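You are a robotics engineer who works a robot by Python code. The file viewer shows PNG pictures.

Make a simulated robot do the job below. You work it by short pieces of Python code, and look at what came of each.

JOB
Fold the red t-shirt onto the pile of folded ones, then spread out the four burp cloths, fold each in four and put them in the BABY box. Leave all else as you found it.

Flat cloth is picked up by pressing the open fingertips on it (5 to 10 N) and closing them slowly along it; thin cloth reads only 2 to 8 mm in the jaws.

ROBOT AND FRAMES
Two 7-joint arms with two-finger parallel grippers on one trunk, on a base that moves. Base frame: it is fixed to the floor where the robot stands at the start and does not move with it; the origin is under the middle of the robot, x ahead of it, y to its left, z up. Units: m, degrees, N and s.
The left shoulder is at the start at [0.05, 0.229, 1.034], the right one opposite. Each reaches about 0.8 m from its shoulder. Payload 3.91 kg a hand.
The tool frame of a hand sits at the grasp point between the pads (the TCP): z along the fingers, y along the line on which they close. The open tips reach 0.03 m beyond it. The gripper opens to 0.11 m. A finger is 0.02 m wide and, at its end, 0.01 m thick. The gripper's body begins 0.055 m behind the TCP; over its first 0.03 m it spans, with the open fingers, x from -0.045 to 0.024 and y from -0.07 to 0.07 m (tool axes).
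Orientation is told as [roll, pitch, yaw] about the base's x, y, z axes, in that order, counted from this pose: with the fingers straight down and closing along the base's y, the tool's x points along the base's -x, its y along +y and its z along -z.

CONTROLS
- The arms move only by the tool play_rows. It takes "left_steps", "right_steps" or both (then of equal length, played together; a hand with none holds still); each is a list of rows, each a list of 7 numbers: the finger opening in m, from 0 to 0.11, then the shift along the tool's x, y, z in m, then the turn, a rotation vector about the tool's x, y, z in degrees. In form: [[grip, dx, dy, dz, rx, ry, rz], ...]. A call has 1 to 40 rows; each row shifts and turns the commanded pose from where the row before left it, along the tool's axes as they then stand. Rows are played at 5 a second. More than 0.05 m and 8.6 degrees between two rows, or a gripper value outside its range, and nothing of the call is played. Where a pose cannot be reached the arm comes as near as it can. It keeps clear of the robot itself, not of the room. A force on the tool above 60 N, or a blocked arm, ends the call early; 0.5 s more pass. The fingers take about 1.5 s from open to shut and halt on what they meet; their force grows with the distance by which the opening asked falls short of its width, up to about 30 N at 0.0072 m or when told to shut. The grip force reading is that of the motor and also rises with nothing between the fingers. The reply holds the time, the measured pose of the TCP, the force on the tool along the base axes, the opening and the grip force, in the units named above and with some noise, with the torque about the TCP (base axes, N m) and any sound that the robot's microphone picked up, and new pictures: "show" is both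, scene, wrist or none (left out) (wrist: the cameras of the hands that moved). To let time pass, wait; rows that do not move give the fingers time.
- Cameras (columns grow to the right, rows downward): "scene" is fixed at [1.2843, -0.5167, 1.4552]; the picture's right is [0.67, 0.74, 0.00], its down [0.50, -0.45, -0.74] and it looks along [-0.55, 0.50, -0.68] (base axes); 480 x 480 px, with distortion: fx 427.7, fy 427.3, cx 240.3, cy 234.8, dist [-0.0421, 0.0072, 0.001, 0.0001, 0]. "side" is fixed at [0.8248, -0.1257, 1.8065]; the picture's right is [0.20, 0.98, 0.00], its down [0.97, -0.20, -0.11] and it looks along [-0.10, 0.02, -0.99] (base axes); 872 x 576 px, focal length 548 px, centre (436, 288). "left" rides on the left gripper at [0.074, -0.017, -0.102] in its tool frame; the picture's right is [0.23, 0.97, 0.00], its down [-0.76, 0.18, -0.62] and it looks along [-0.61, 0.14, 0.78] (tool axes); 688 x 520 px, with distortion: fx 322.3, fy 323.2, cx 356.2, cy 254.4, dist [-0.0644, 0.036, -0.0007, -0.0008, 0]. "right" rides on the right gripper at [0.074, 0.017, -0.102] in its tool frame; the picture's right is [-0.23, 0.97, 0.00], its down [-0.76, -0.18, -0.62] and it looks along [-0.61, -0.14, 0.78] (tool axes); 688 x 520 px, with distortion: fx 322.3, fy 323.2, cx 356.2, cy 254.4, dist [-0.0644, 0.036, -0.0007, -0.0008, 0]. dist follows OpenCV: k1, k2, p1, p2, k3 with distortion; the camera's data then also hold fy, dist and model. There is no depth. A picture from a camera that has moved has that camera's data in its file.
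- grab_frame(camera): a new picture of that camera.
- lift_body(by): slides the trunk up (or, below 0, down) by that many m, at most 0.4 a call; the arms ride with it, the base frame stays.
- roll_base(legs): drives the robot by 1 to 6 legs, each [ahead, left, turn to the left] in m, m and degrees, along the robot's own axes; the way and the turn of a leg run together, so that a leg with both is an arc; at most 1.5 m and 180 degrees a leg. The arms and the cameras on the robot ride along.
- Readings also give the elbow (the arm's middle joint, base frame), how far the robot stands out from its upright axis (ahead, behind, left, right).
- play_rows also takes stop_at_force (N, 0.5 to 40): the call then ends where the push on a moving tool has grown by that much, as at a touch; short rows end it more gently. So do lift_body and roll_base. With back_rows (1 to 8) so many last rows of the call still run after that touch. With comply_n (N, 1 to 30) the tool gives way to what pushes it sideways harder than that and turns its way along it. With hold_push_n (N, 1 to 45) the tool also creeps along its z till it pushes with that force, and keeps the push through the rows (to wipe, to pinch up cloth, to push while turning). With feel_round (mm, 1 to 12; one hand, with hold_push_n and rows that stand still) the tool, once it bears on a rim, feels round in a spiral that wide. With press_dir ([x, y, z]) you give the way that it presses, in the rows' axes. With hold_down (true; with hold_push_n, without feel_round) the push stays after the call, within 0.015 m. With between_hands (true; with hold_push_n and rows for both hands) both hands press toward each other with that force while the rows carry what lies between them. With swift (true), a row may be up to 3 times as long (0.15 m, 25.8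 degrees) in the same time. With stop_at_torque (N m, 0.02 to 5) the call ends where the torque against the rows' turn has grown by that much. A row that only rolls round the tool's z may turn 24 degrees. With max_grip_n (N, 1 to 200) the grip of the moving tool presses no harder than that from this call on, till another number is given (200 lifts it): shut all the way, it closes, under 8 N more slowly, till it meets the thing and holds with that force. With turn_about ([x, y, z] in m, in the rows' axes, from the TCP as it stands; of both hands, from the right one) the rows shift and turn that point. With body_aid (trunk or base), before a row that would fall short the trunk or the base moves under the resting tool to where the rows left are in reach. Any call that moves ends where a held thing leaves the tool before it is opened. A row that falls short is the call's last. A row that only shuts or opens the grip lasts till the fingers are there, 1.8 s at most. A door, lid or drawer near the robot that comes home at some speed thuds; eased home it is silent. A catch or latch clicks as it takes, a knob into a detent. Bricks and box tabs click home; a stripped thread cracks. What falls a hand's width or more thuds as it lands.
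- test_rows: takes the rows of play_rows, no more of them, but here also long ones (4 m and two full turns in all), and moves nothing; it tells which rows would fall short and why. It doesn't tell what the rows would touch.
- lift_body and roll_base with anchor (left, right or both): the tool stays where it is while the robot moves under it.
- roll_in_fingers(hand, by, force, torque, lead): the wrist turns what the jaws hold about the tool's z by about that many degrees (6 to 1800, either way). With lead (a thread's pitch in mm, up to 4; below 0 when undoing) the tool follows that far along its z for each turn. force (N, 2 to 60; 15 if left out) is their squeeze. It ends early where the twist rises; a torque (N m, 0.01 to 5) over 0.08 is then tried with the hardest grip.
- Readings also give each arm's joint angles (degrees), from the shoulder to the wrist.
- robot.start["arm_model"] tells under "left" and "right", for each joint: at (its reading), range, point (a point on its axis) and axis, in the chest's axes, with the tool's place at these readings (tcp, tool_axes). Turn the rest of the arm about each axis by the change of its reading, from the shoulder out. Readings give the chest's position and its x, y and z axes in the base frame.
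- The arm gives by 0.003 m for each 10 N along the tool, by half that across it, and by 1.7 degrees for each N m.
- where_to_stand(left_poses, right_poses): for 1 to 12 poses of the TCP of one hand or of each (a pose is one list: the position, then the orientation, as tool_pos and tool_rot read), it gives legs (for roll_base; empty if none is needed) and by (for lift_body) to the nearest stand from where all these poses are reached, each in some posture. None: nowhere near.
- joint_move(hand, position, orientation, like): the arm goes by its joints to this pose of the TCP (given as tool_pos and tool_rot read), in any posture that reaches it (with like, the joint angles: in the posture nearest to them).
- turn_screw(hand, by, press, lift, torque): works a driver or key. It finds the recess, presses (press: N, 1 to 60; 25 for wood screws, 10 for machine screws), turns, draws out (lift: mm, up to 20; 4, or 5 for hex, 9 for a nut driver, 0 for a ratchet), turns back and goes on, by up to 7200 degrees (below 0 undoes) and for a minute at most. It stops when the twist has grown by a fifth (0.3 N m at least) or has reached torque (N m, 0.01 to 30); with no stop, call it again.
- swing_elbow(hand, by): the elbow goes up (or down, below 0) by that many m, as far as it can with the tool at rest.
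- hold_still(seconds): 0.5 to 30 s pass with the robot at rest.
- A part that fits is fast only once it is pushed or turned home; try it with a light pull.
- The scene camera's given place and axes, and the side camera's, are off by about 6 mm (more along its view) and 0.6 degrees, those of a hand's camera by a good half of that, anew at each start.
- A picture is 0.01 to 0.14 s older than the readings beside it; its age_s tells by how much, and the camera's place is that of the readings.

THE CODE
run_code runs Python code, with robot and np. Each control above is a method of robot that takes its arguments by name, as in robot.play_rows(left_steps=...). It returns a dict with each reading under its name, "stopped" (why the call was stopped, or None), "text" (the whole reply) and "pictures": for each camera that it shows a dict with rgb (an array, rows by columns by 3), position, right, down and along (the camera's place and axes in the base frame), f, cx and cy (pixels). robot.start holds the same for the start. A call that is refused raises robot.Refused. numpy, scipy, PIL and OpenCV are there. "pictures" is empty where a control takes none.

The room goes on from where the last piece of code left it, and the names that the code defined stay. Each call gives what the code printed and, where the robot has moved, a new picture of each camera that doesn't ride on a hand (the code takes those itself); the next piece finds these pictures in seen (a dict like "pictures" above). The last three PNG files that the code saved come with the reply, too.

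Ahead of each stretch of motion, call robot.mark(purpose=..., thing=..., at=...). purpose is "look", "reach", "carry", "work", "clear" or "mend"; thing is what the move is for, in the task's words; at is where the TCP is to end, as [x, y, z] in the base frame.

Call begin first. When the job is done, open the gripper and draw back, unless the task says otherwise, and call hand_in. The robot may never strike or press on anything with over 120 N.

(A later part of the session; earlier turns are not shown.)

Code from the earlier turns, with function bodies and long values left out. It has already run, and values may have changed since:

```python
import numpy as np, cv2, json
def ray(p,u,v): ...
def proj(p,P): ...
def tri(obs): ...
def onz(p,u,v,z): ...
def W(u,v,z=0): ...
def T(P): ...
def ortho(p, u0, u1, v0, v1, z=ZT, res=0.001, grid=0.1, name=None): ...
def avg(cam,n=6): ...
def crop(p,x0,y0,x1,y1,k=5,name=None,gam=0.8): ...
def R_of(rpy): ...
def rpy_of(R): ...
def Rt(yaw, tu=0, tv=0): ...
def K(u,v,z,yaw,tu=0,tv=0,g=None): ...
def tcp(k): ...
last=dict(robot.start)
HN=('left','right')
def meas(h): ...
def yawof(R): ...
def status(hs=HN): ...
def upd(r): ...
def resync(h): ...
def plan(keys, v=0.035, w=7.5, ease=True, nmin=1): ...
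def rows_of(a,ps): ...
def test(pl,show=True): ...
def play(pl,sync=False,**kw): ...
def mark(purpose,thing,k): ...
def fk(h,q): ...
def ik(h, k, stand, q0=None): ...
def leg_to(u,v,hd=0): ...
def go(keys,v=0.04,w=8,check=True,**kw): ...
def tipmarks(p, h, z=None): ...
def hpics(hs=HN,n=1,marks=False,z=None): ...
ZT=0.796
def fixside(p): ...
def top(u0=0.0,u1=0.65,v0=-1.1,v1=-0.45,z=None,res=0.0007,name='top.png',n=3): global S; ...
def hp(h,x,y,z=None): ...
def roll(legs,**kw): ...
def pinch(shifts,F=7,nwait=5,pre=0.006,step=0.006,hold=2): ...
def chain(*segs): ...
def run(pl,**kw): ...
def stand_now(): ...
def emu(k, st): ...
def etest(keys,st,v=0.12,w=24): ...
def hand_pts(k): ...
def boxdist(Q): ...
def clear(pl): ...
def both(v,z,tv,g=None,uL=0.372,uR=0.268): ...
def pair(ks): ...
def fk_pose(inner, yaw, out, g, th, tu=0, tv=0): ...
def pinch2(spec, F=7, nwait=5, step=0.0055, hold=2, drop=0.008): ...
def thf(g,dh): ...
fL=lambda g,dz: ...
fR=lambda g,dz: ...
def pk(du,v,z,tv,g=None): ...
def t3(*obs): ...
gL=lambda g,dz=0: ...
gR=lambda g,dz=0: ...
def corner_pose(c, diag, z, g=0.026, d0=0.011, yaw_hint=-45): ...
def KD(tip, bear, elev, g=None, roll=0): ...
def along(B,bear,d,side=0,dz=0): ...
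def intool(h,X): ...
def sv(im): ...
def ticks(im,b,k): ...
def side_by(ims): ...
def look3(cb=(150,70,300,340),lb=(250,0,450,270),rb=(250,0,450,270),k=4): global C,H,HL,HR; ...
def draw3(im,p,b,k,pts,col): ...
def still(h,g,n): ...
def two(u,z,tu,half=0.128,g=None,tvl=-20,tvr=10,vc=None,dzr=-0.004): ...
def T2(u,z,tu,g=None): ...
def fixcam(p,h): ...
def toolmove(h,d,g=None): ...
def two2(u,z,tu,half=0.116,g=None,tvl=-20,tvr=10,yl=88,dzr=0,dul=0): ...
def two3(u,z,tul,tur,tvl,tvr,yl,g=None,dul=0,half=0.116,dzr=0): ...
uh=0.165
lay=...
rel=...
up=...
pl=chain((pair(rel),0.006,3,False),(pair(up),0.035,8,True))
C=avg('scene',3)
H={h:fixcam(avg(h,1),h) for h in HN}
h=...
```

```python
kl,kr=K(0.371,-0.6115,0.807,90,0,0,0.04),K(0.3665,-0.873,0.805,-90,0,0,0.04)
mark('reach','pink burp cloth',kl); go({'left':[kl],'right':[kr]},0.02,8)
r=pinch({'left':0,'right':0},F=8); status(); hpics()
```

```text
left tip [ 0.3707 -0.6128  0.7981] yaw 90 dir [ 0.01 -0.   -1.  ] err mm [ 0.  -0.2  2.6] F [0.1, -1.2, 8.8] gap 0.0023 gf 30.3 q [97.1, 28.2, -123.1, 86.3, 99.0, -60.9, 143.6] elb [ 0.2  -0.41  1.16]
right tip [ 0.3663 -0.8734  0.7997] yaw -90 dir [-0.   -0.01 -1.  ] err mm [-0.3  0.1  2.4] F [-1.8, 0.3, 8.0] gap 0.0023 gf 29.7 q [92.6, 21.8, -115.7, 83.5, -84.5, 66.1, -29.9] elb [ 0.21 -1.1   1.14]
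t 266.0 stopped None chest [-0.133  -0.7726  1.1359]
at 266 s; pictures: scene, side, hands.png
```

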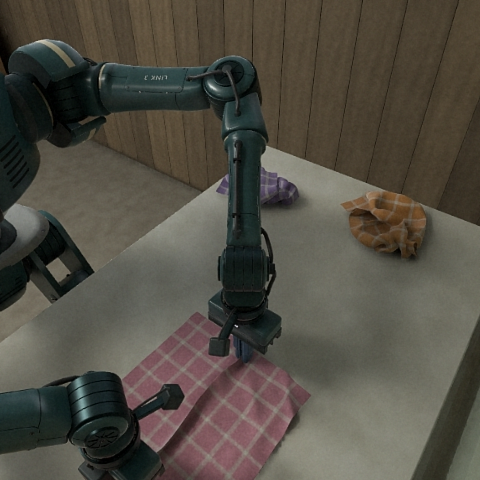

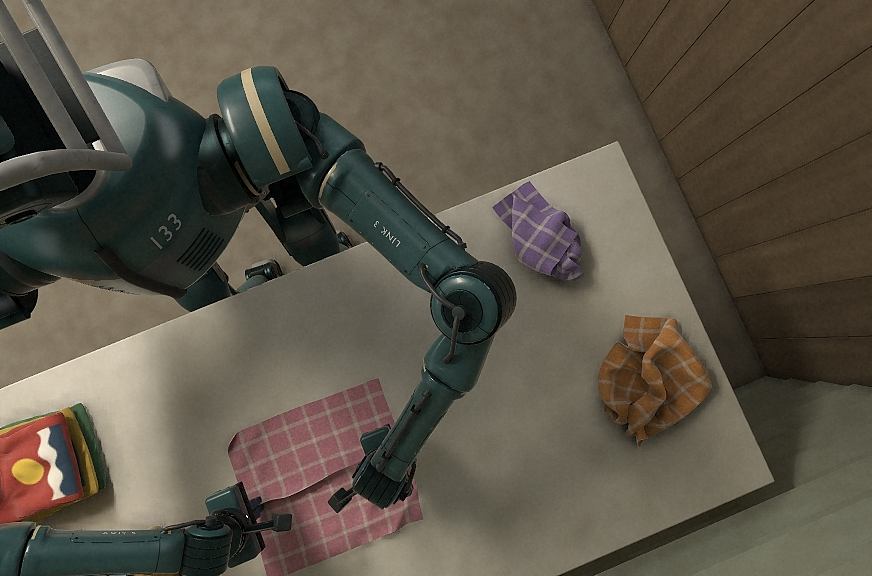

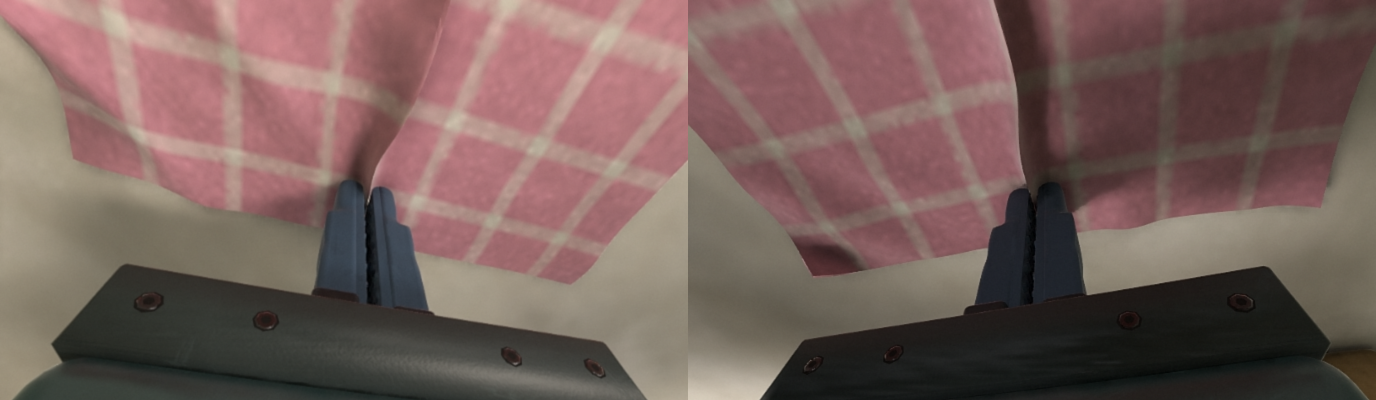

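```python
vc1=-0.743; hf=0.1305
def T3(u,z,tu,g=None,yl=90): return K(u,vc1+hf,z,yl,tu,0,g),K(u,vc1-hf,z,-90,tu,0,g)
up=[T3(0.371,0.85,0),T3(0.388,0.92,3),T3(0.425,0.955,6)]
lay=[T3(0.395,0.932,10),T3(0.355,0.905,13),T3(0.305,0.858,16),T3(0.258,0.812,18)]
pl=chain((pair(up),0.03,8,True),(pair(lay),0.028,8,True)); print(len(pl['left']),clear(pl))
mark('work','pink burp cloth',lay[-1][0]); r=run(pl); status()
top(0.1,0.65,-1.05,-0.5); hpics()
```

```text
18 {'left': (np.float64(0.337), np.float64(0.075)), 'right': (np.float64(0.125), np.float64(0.075))}
left tip [ 0.2575 -0.6119  0.8103] yaw 90 dir [ 0.3   0.   -0.95] err mm [-0.6  0.5 -1.7] F [0.2, -1.6, -0.1] gap 0.0023 gf 29.9 q [69.0, 49.2, -92.5, 127.8, 50.2, -81.4, 172.1] elb [ 0.12 -0.32  1.06]
right tip [ 0.2573 -0.8736  0.8104] yaw -90 dir [ 0.3  -0.   -0.95] err mm [-0.7 -0.3 -1.6] F [-0.2, -0.2, -0.7] gap 0.0023 gf 29.9 q [98.2, 28.7, -123.4, 123.7, -120.2, 65.0, 14.5] elb [ 0.2  -1.14  1.17]
t 270.1 stopped None chest [-0.1317 -0.7728  1.1367]
at 270 s; pictures: scene, side, top.png, hands.png
```

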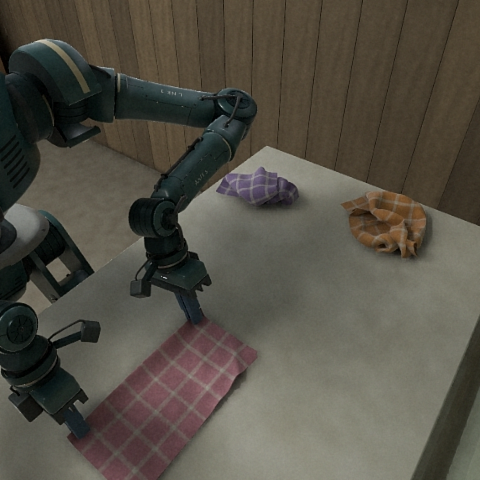

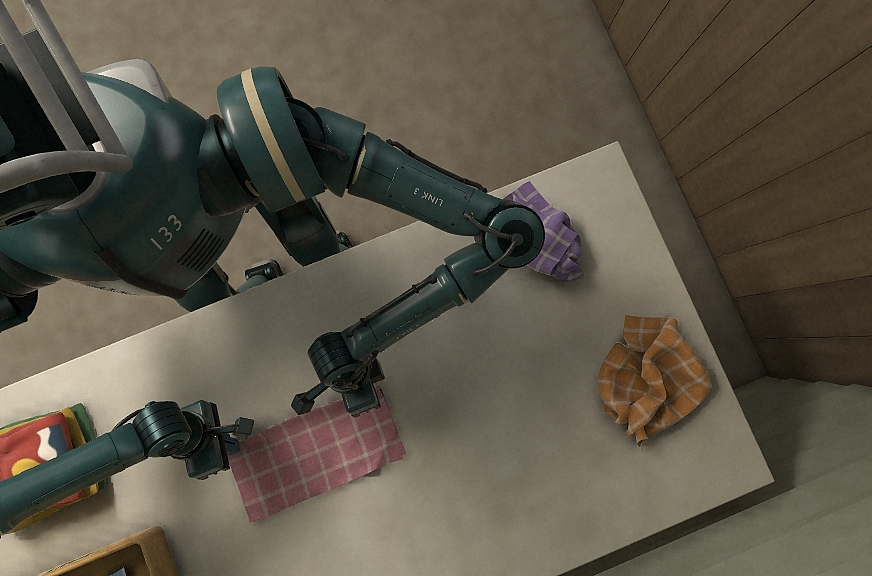

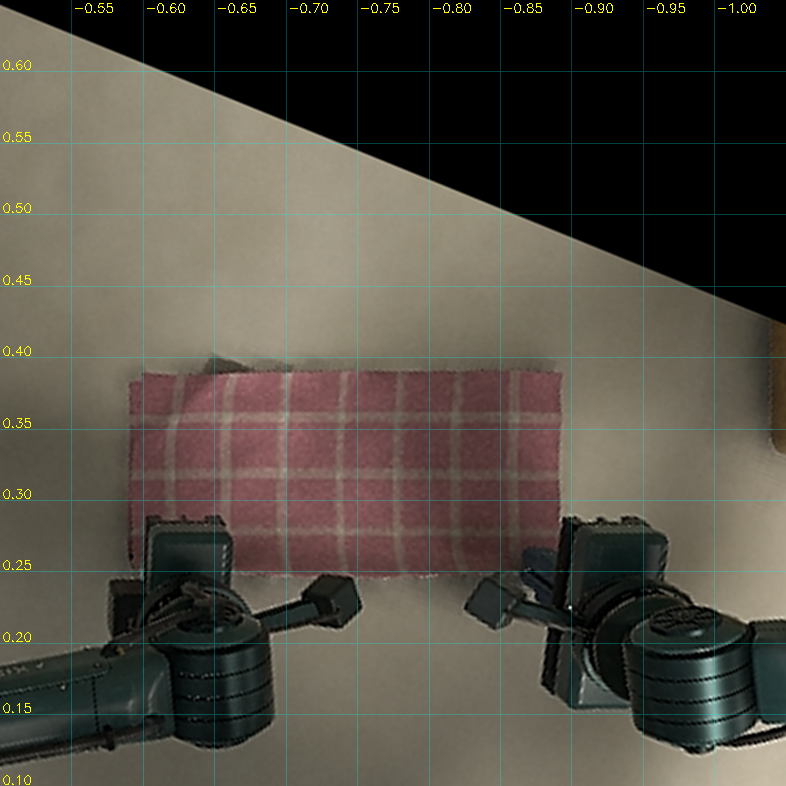

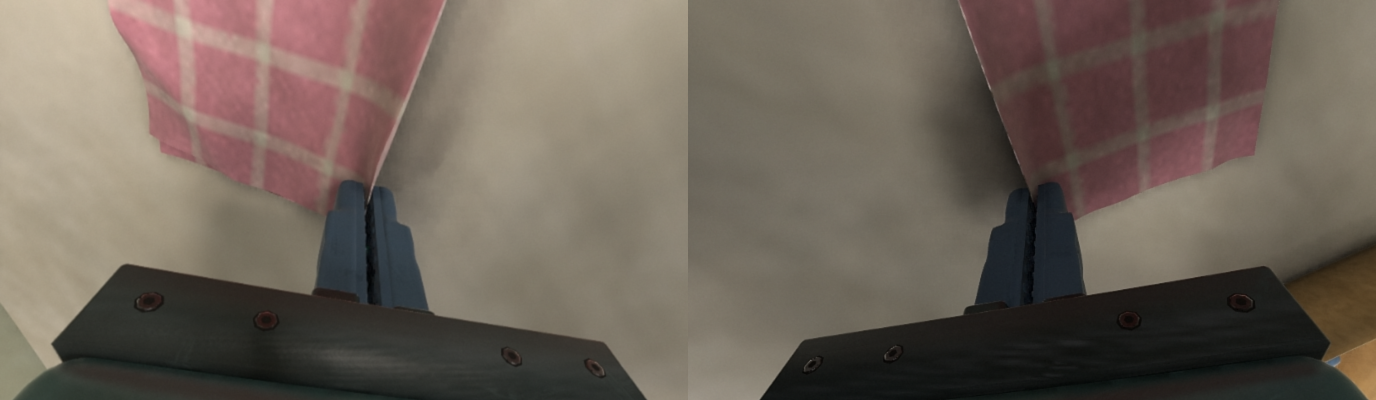

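```python
rel=[T3(0.242,0.811,16,0.036,yl=87)]
L=[K(0.235,-0.605,0.86,78,10,0,0.04),K(0.205,-0.50,0.92,45,4,0),K(0.13,-0.36,0.93,8,0,0),K(0.045,-0.255,0.88,-28,0,0,0.04)]
R=[K(0.235,-0.873,0.86,-97,12,0,0.045),K(0.235,-0.83,0.885,-125,6,0,0.06),K(0.24,-0.78,0.88,-155,2,0,0.08),K(0.247,-0.742,0.85,-180,0,0,0.09)]
pl=chain((pair(rel),0.006,3,False),({'left':L,'right':R},0.04,8,True)); print(len(pl['left']),clear(pl))
mark('reach','pink burp cloth',R[-1]); r=run(pl); status()
top(0.1,0.65,-1.05,-0.5); H=hpics(marks=True)
```

```text
19 {'left': (np.float64(0.347), np.float64(0.076)), 'right': (np.float64(0.136), np.float64(0.076))}
left tip [ 0.0451 -0.2537  0.8785] yaw -28 dir [-0.  0. -1.] err mm [-0.1  1.3 -1.5] F [0.6, -0.6, 0.4] gap 0.0403 gf 0.0 q [83.1, 126.3, -94.3, 124.7, 87.6, -79.8, -29.4] elb [-0.25 -0.28  1.15]
right tip [ 0.2475 -0.742   0.8483] yaw 180 dir [ 0. -0. -1.] err mm [ 0.5  0.  -1.7] F [-0.4, 0.2, 0.4] gap 0.0889 gf 0.1 q [96.6, 8.0, -109.1, 99.6, -86.3, 71.3, 90.0] elb [ 0.23 -1.03  1.16]
t 274.4 stopped None chest [-0.1315 -0.7727  1.135 ]
at 274 s; pictures: scene, side, top.png, hands.png
```

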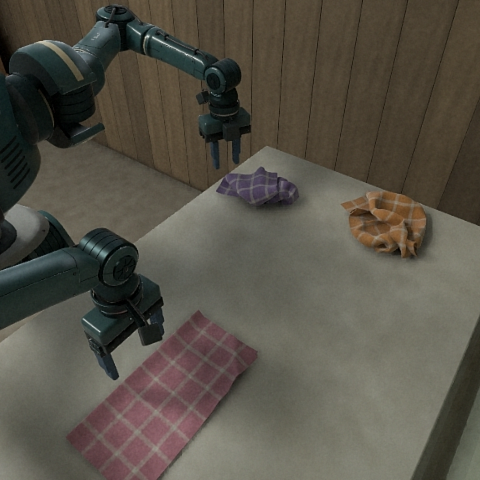

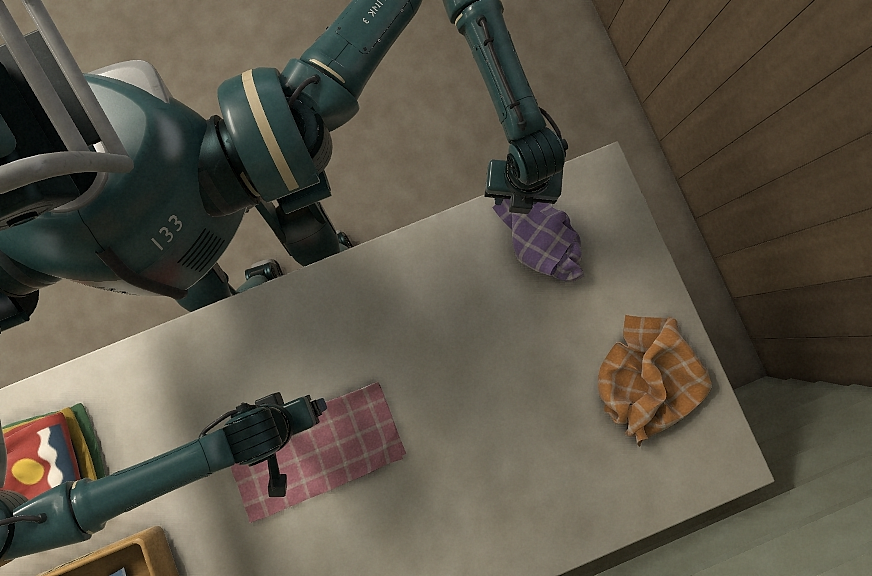

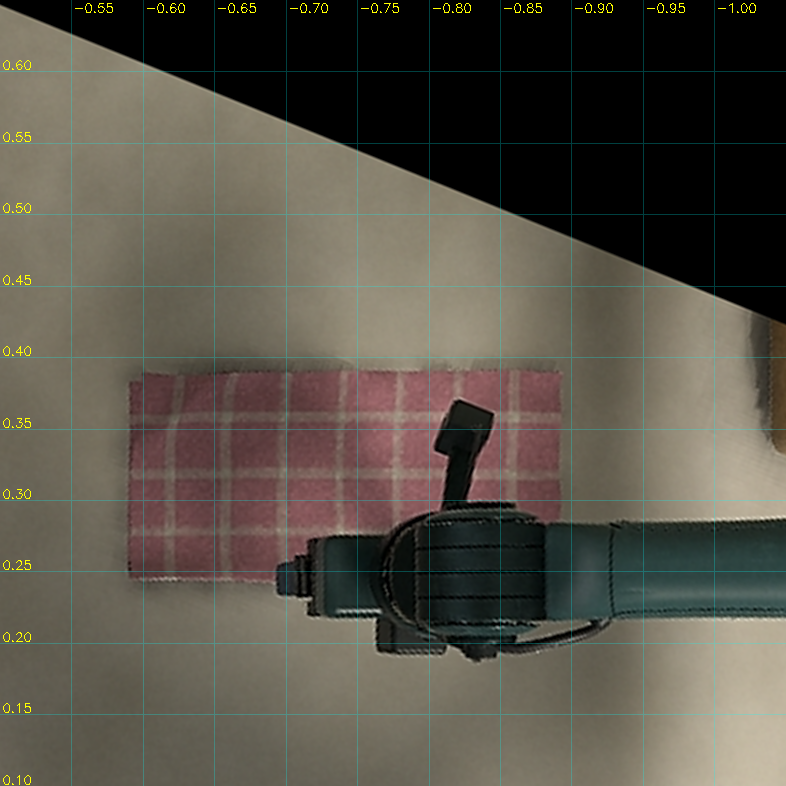

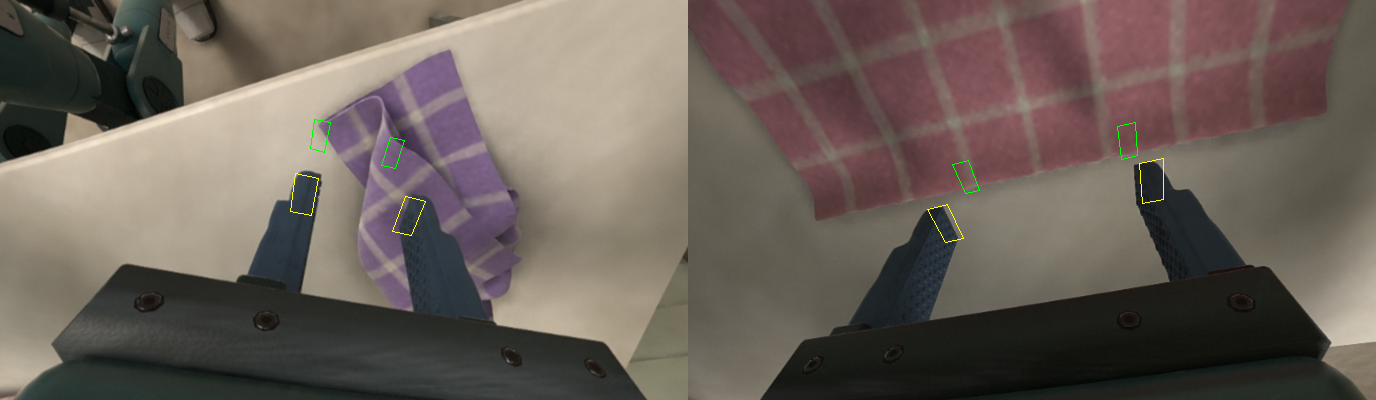

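```python
H={h:fixcam(avg(h,2),h) for h in HN}
a,b=hp('right',129,220,ZT+0.006),hp('right',639,110,ZT+0.006); print(a,b,(a+b)/2, hp('right',370,171,ZT+0.006))
sv(ticks(crop(H['left'],290,30,550,320,4,gam=.8),(290,30,550,320),4))
```

```text
[ 0.244  -0.5909  0.802 ] [ 0.2421 -0.9005  0.802 ] [ 0.2431 -0.7457  0.802 ] [ 0.2402 -0.7528  0.802 ]
at 274 s; pictures: p30.png
```

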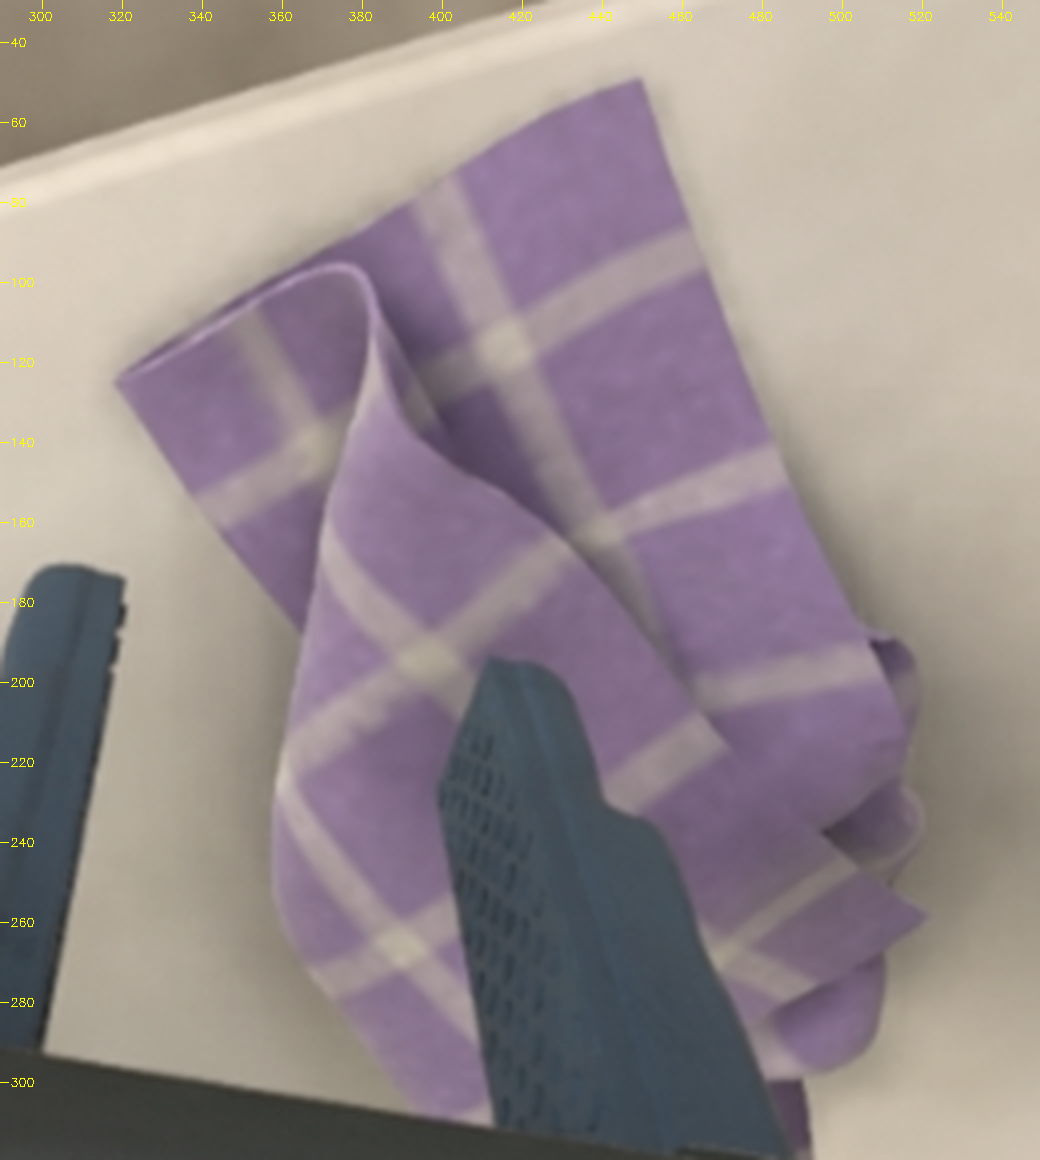

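```python
k=K(0.2475,-0.744,0.807,-180,0,0,0.09)
mark('work','pink burp cloth',k); go({'right':[k]},0.02,8)
r=pinch({'right':0},F=7,step=0.009); status()
top(0.1,0.5,-0.95,-0.55,res=0.0005); H=hpics(('right',))
C=avg('scene',3); sv(ticks(crop(C,40,280,300,480,4,gam=.8),(40,280,300,480),4))
```

```text
left tip [ 0.0446 -0.2542  0.8783] yaw -28 dir [-0.  0. -1.] err mm [-0.5  0.7 -1.7] F [0.8, -0.6, 0.1] gap 0.0403 gf 0.0 q [83.1, 126.3, -94.4, 124.8, 87.7, -79.7, -29.5] elb [-0.25 -0.28  1.15]
right tip [ 0.2481 -0.7432  0.8001] yaw -180 dir [ 0.   -0.01 -1.  ] err mm [0.1 0.1 1.5] F [0.7, 0.4, 5.0] gap 0.0034 gf 21.7 q [91.5, 6.7, -112.7, 96.8, -91.3, 67.7, 90.1] elb [ 0.23 -1.02  1.14]
t 281.6 stopped None chest [-0.1318 -0.7726  1.135 ]
at 282 s; pictures: scene, side, top.png, hands.png, p31.png
```

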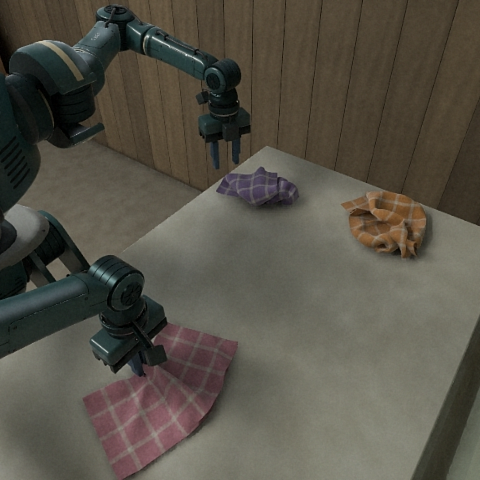

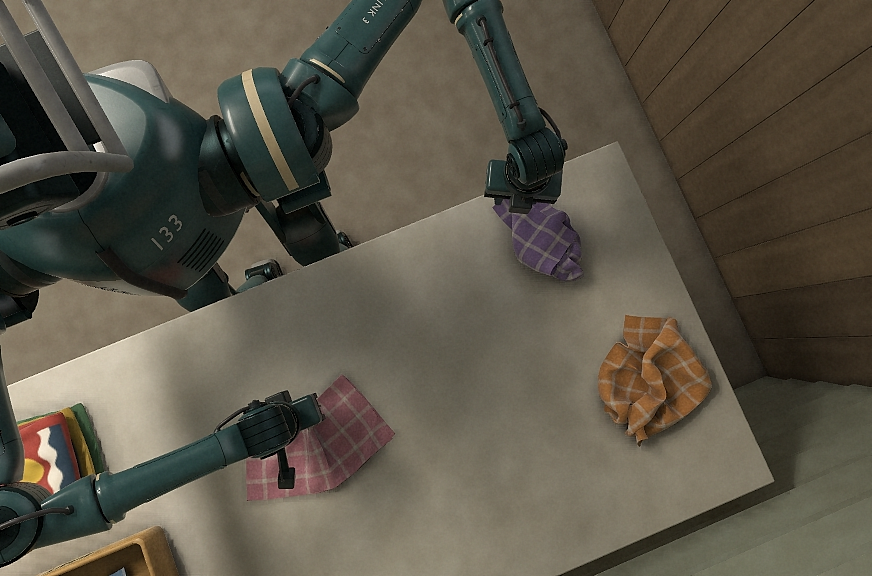

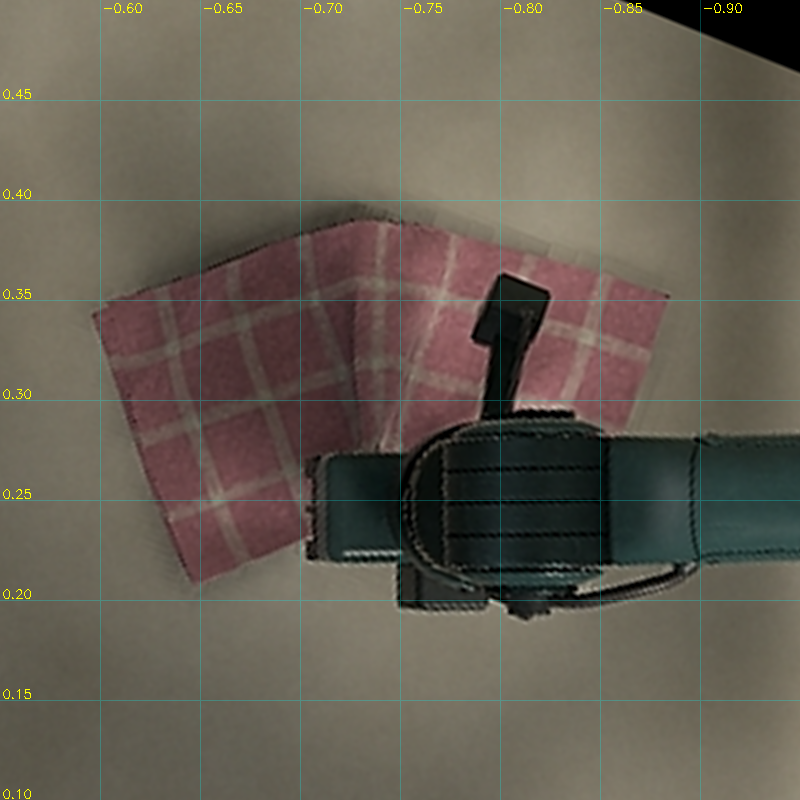

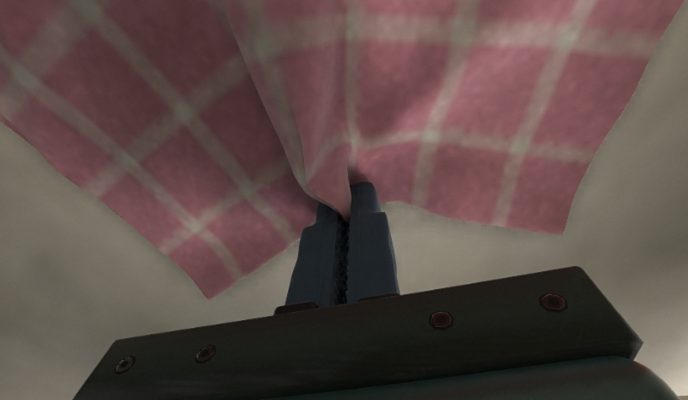

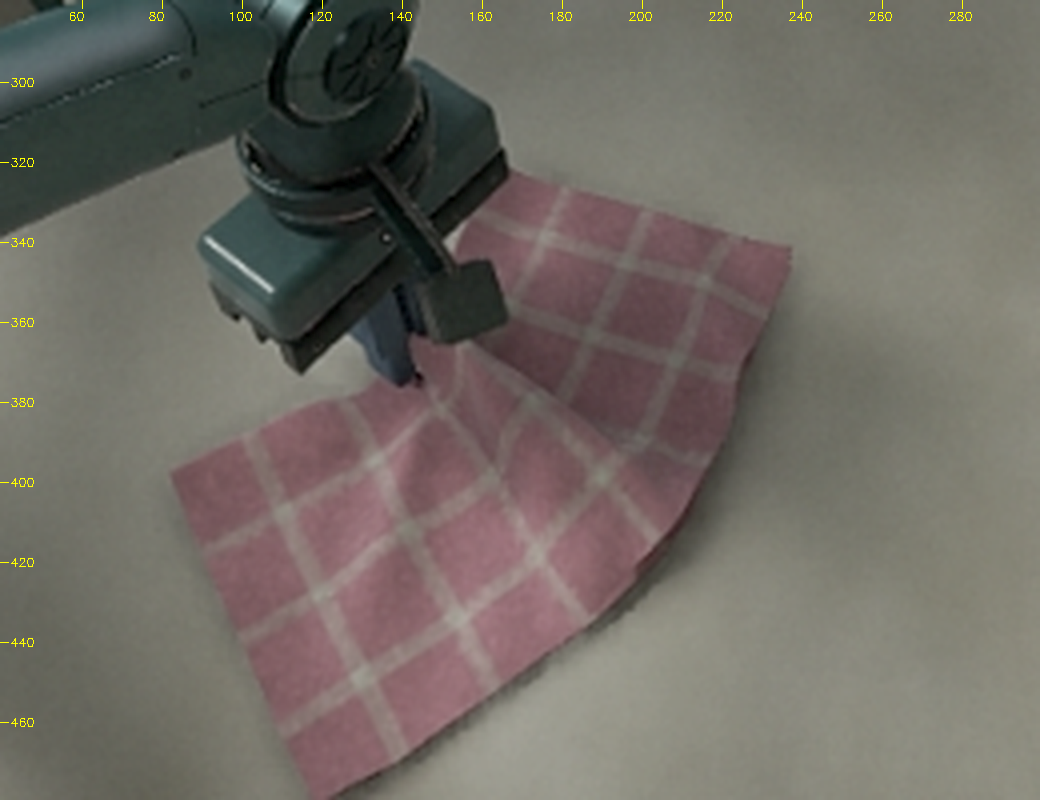

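```python
ks=[K(0.2475,-0.743,0.806,-180,0,0,0.014)]
ks2=[K(0.248,-0.742,0.835,-180,0,0,0.03),K(0.275,-0.74,0.853,-180,0,0,0.042),K(0.306,-0.738,0.84,-180,0,0,0.048)]
pl=chain(({'right':ks},0.004,8,False),({'right':ks2},0.025,8,True))
mark('reach','pink burp cloth',ks2[-1]); r=run(pl); status()
H=hpics(('right',),marks=True); HR=fixcam(avg('right',1),'right'); H['right']=HR
C=avg('scene',3); sv(ticks(crop(C,40,280,300,480,4,gam=.8),(40,280,300,480),4)); top(0.1,0.5,-0.95,-0.55,res=0.0005)
```

```text
left tip [ 0.0448 -0.2542  0.8783] yaw -28 dir [-0.  0. -1.] err mm [-0.3  0.8 -1.7] F [0.6, -0.8, 0.1] gap 0.0403 gf 0.0 q [83.1, 126.3, -94.3, 124.8, 87.7, -79.7, -29.5] elb [-0.25 -0.28  1.15]
right tip [ 0.3065 -0.7392  0.839 ] yaw -180 dir [-0. -0. -1.] err mm [ 0.7 -1.1 -1. ] F [-0.1, -0.1, 0.3] gap 0.0471 gf 0.0 q [93.4, 6.1, -108.1, 85.4, -84.8, 72.7, 78.0] elb [ 0.23 -1.02  1.15]
t 283.6 stopped None chest [-0.1315 -0.7726  1.135 ]
at 284 s; pictures: scene, side, hands.png, p32.png, top.png
```

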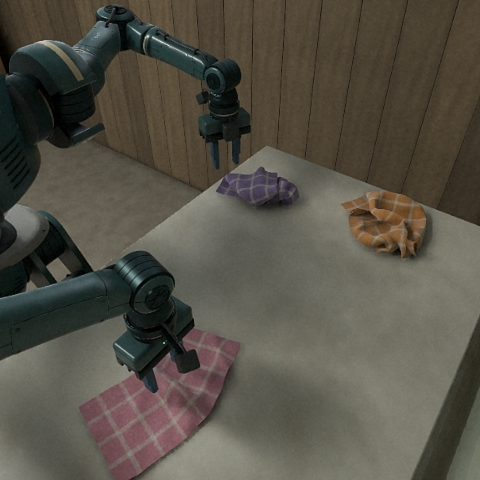

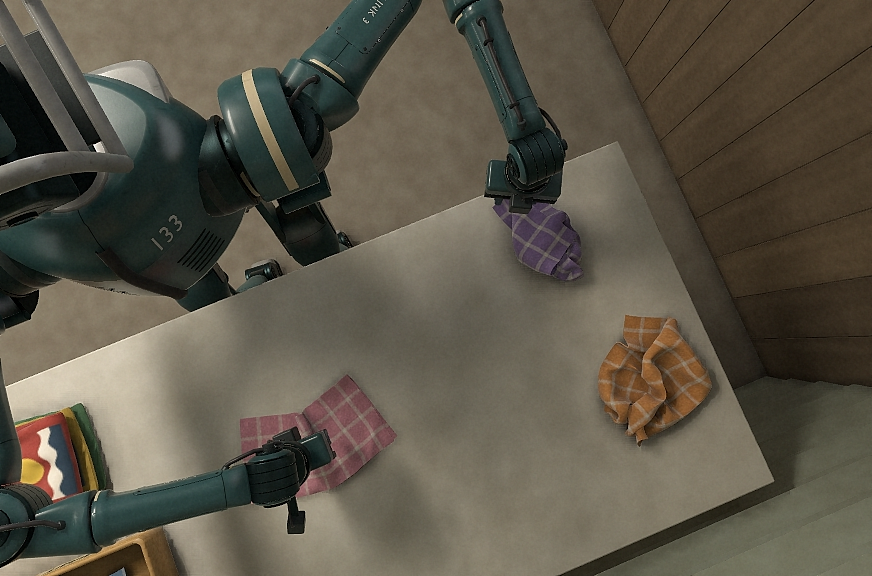

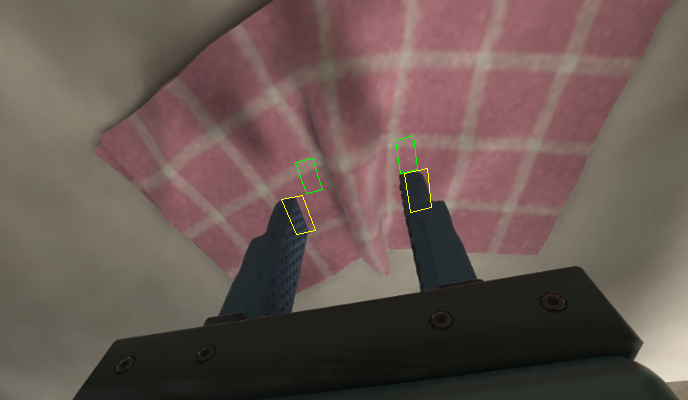

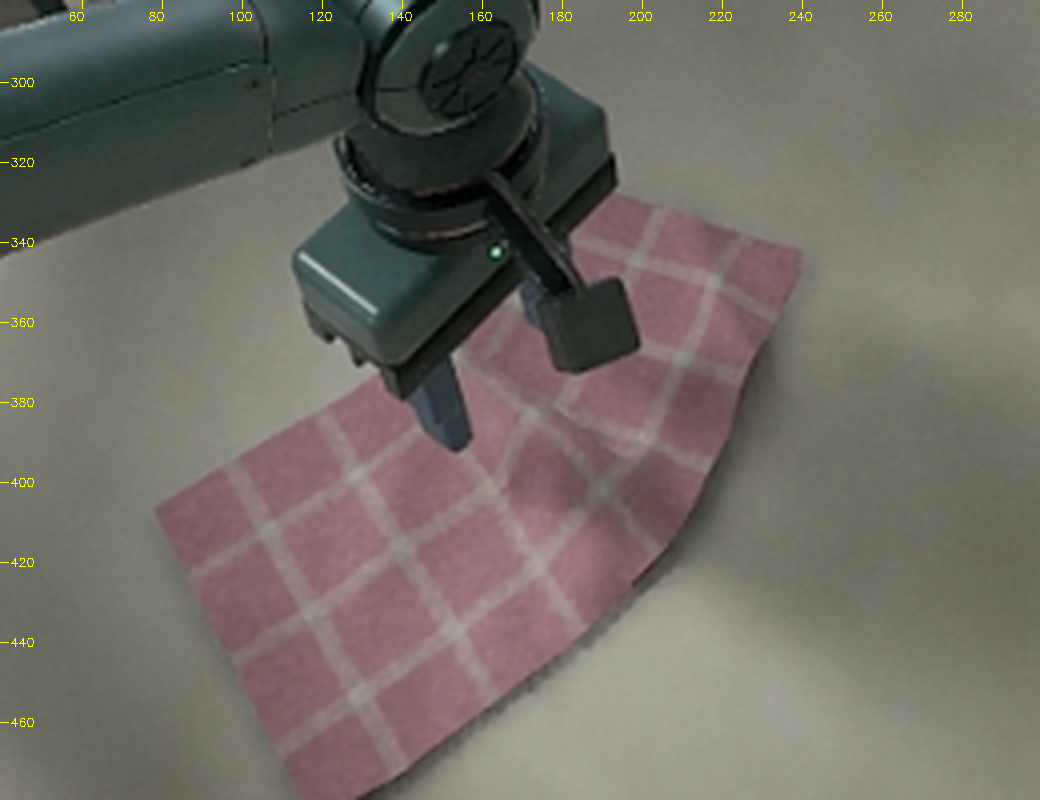

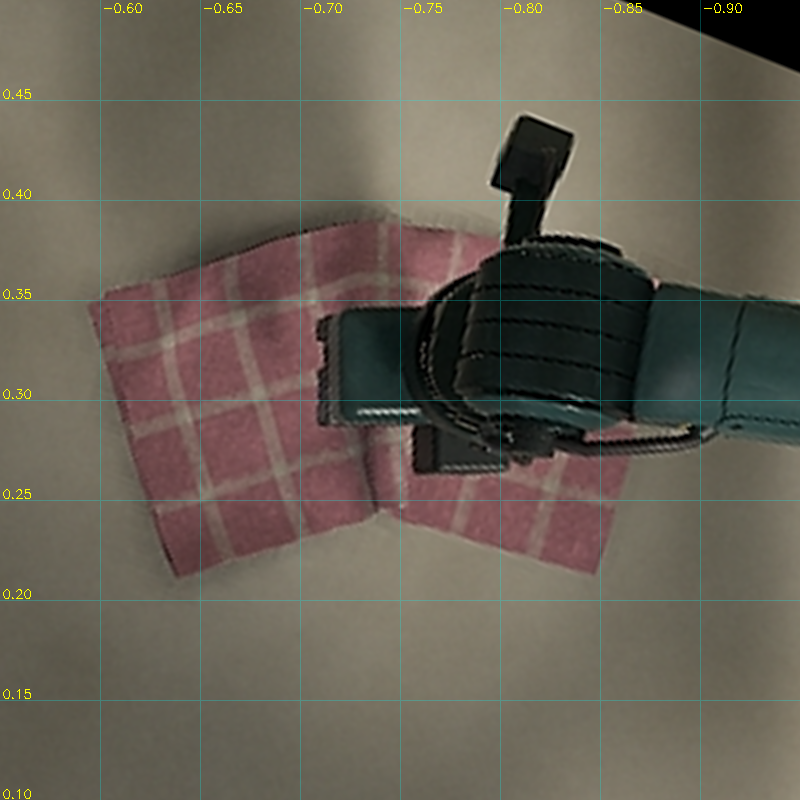

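```python
k=K(0.308,-0.739,0.8033,-180,0,0,0.048)
pl=plan({'right':[k]},0.018,8)
for g in (0.048,0.04,0.032,0.024,0.016,0.008,0.0,0.0): pl['right'].append(dict(k,g=g))
mark('reach','pink burp cloth',k); r=run(pl); status()
H=hpics(('right',)); C=avg('scene',3); sv(ticks(crop(C,40,280,300,480,4,gam=.8),(40,280,300,480),4))
```

```text
left tip [ 0.0447 -0.2541  0.8782] yaw -28 dir [-0.  0. -1.] err mm [-0.4  0.8 -1.8] F [0.7, -0.4, 0.0] gap 0.0403 gf 0.0 q [83.1, 126.3, -94.3, 124.8, 87.7, -79.7, -29.5] elb [-0.25 -0.28  1.15]
right tip [ 0.3083 -0.7402  0.8028] yaw -180 dir [-0. -0. -1.] err mm [ 0.5 -1.1 -0.5] F [-0.3, 0.2, 1.7] gap 0.0072 gf 4.3 q [89.7, 5.2, -110.4, 83.1, -87.7, 69.7, 77.6] elb [ 0.23 -1.01  1.13]
t 296.2 stopped None chest [-0.1316 -0.7726  1.135 ]
at 296 s; pictures: scene, side, hands.png, p33.png
```

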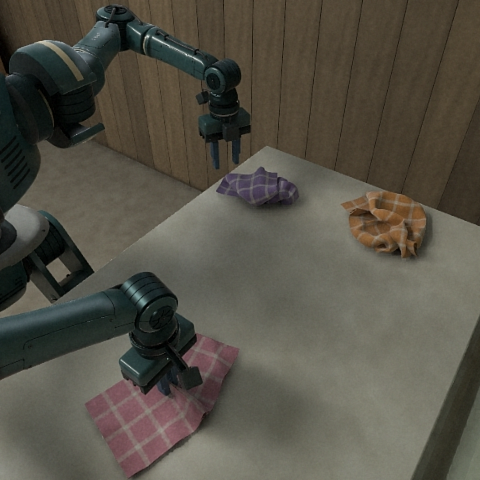

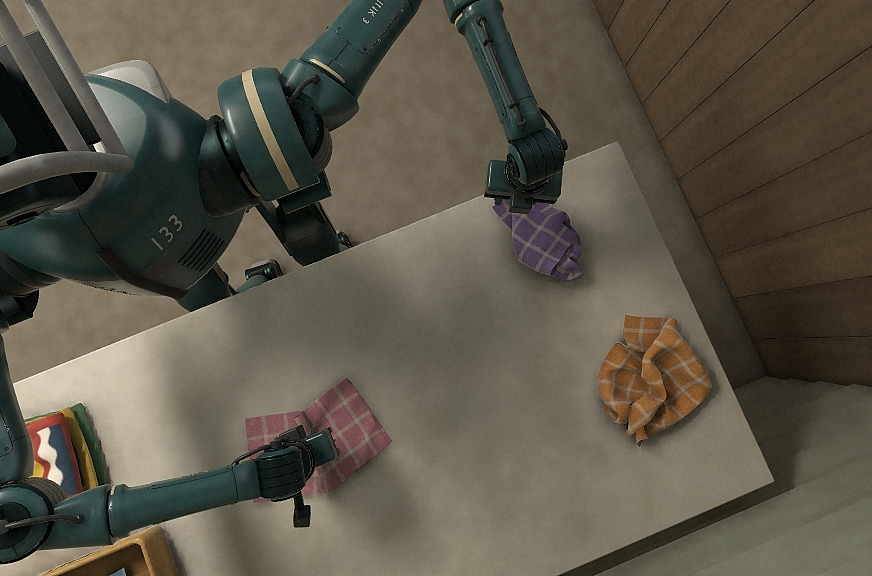

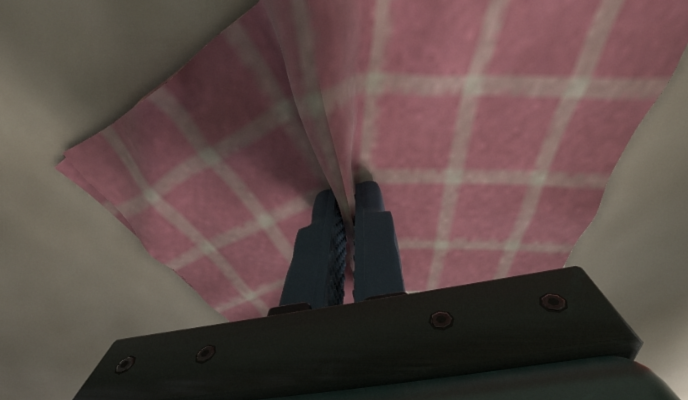

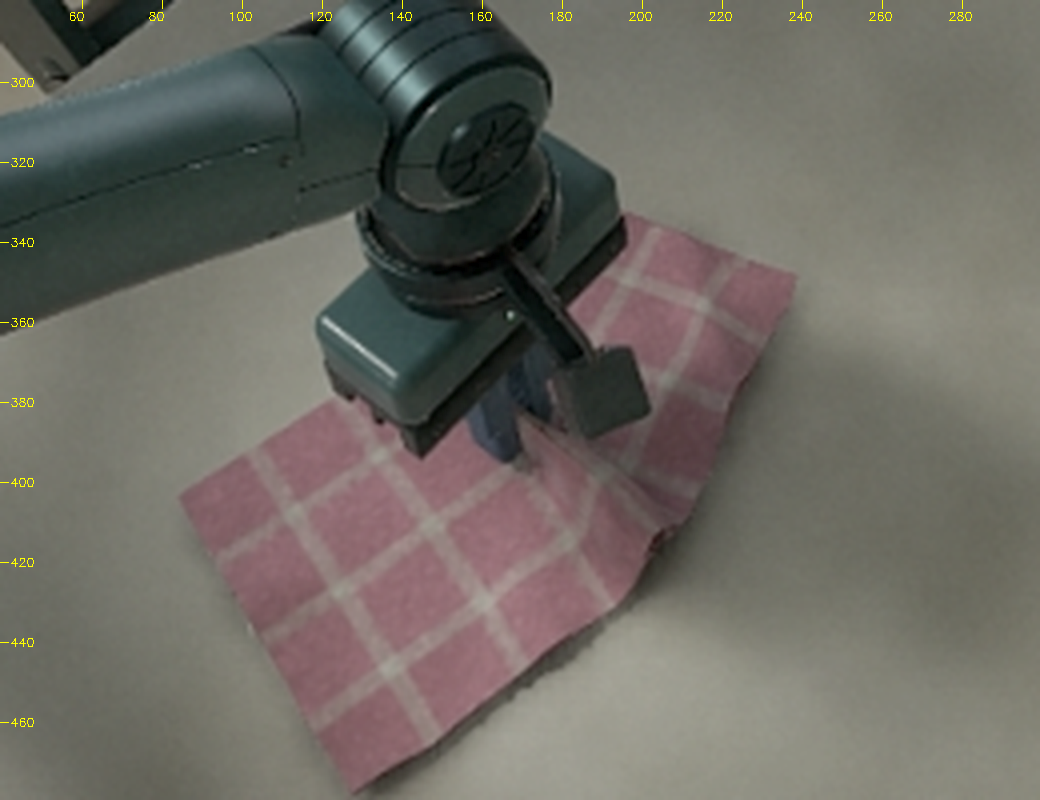

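```python
print(last['text'] if isinstance(last,dict) and 'text' in last else r['text'])
r=robot.hold_still(seconds=0.5); upd(r); status()
```

```text
clock: 296.2
left_tool_pos: [0.6024, 0.0522, 0.9082]
left_tool_rot: [-0.1, 0.2, -17.1]
left_ft_force: [0.7, -0.4, 0.0]
left_mean force: [0.76, -0.55, 0.06]
left_wrist_torque: [0.05, 0.08, 0.0]
left_finger_gap: 0.0403
left_grasp_force: 0.0
left_joint angles: [83.1, 126.3, -94.3, 124.8, 87.7, -79.7, -29.5]
left_elbow: [0.319, -0.0299, 1.1541]
right_tool_pos: [0.9523, -0.3759, 0.8328]
right_tool_rot: [0.0, -0.1, -169.2]
right_ft_force: [-0.3, 0.2, 1.7]
right_mean force: [-0.17, 0.16, 1.01]
right_wrist_torque: [0.02, -0.07, 0.0]
right_finger_gap: 0.0072
right_grasp_force: 4.3
right_joint angles: [89.7, 5.2, -110.4, 83.1, -87.7, 69.7, 77.6]
right_elbow: [0.9249, -0.6571, 1.1259]
right joints allow a turn about the tool's z of: [90.0, -250.0]
trunk travel left (down, up): [-0.355, 0.148]
robot x, y, heading: [0.5276, -0.4898, 10.9]
stands out: [0.54, 0.3, 0.58, 0.3]
chest position: [0.5262, -0.4901, 1.135]
chest axes: [[0.9822, 0.1876, 0.0001], [-0.1876, 0.9822, 0.0], [-0.0001, 0.0, 1.0]]
left tip [ 0.0447 -0.2541  0.8782] yaw -28 dir [-0.  0. -1.] err mm [-0.4  0.8 -1.8] F [0.9, -0.6, 0.0] gap 0.0403 gf 0.1 q [83.1, 126.3, -94.3, 124.8, 87.7, -79.7, -29.5] elb [-0.25 -0.28  1.15]
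right tip [ 0.3083 -0.7402  0.8028] yaw -180 dir [-0. -0. -1.] err mm [ 0.5 -1.1 -0.5] F [0.0, 0.2, 1.6] gap 0.0072 gf 3.8 q [89.7, 5.2, -110.4, 83.1, -87.7, 69.7, 77.6] elb [ 0.23 -1.01  1.13]
t 296.7 stopped None chest [-0.1316 -0.7726  1.135 ]
at 297 s; pictures: scene, side
```

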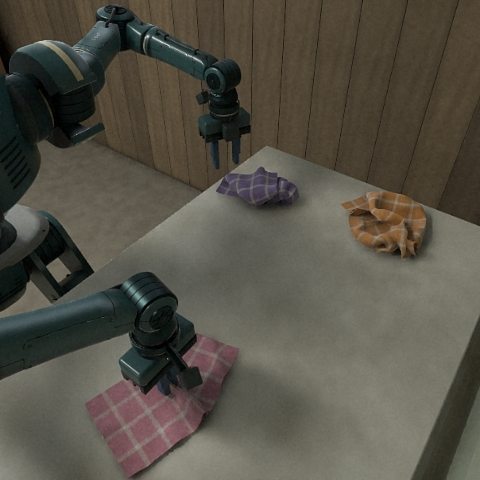

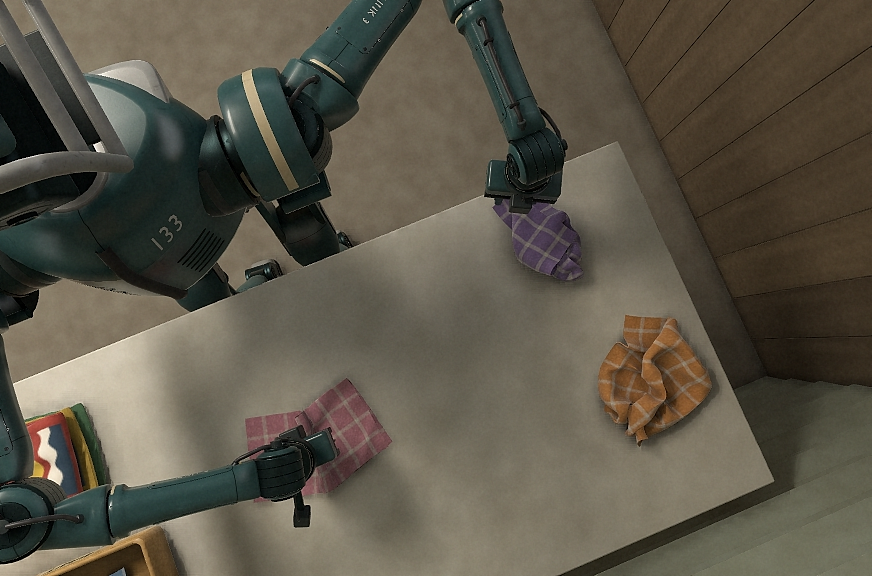

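```python
ks=[K(0.308,-0.740,0.86,-180,0,0),K(0.311,-0.745,0.93,-180,0,0),K(0.318,-0.765,0.985,-180,0,0)]
mark('work','pink burp cloth',ks[-1]); r=go({'right':ks},0.028,8); status()
H=hpics(('right',)); C=avg('scene',3); sv(ticks(crop(C,40,220,300,480,4,gam=.8),(40,220,300,480),4))
```

```text
left tip [ 0.0449 -0.2542  0.8783] yaw -28 dir [-0.  0. -1.] err mm [-0.2  0.8 -1.7] F [0.8, -0.7, -0.1] gap 0.0403 gf 0.0 q [83.1, 126.4, -94.2, 124.8, 87.8, -79.9, -29.5] elb [-0.25 -0.28  1.15]
right tip [ 0.3187 -0.7654  0.9844] yaw -180 dir [-0.  0. -1.] err mm [ 0.7 -0.2 -0.6] F [-0.2, 0.0, -0.1] gap 0.0038 gf 30.0 q [107.0, 12.0, -99.0, 86.9, -72.8, 85.7, 72.9] elb [ 0.21 -1.05  1.22]
t 298.7 stopped None chest [-0.1318 -0.7727  1.134 ]
at 299 s; pictures: scene, side, hands.png, p34.png
```

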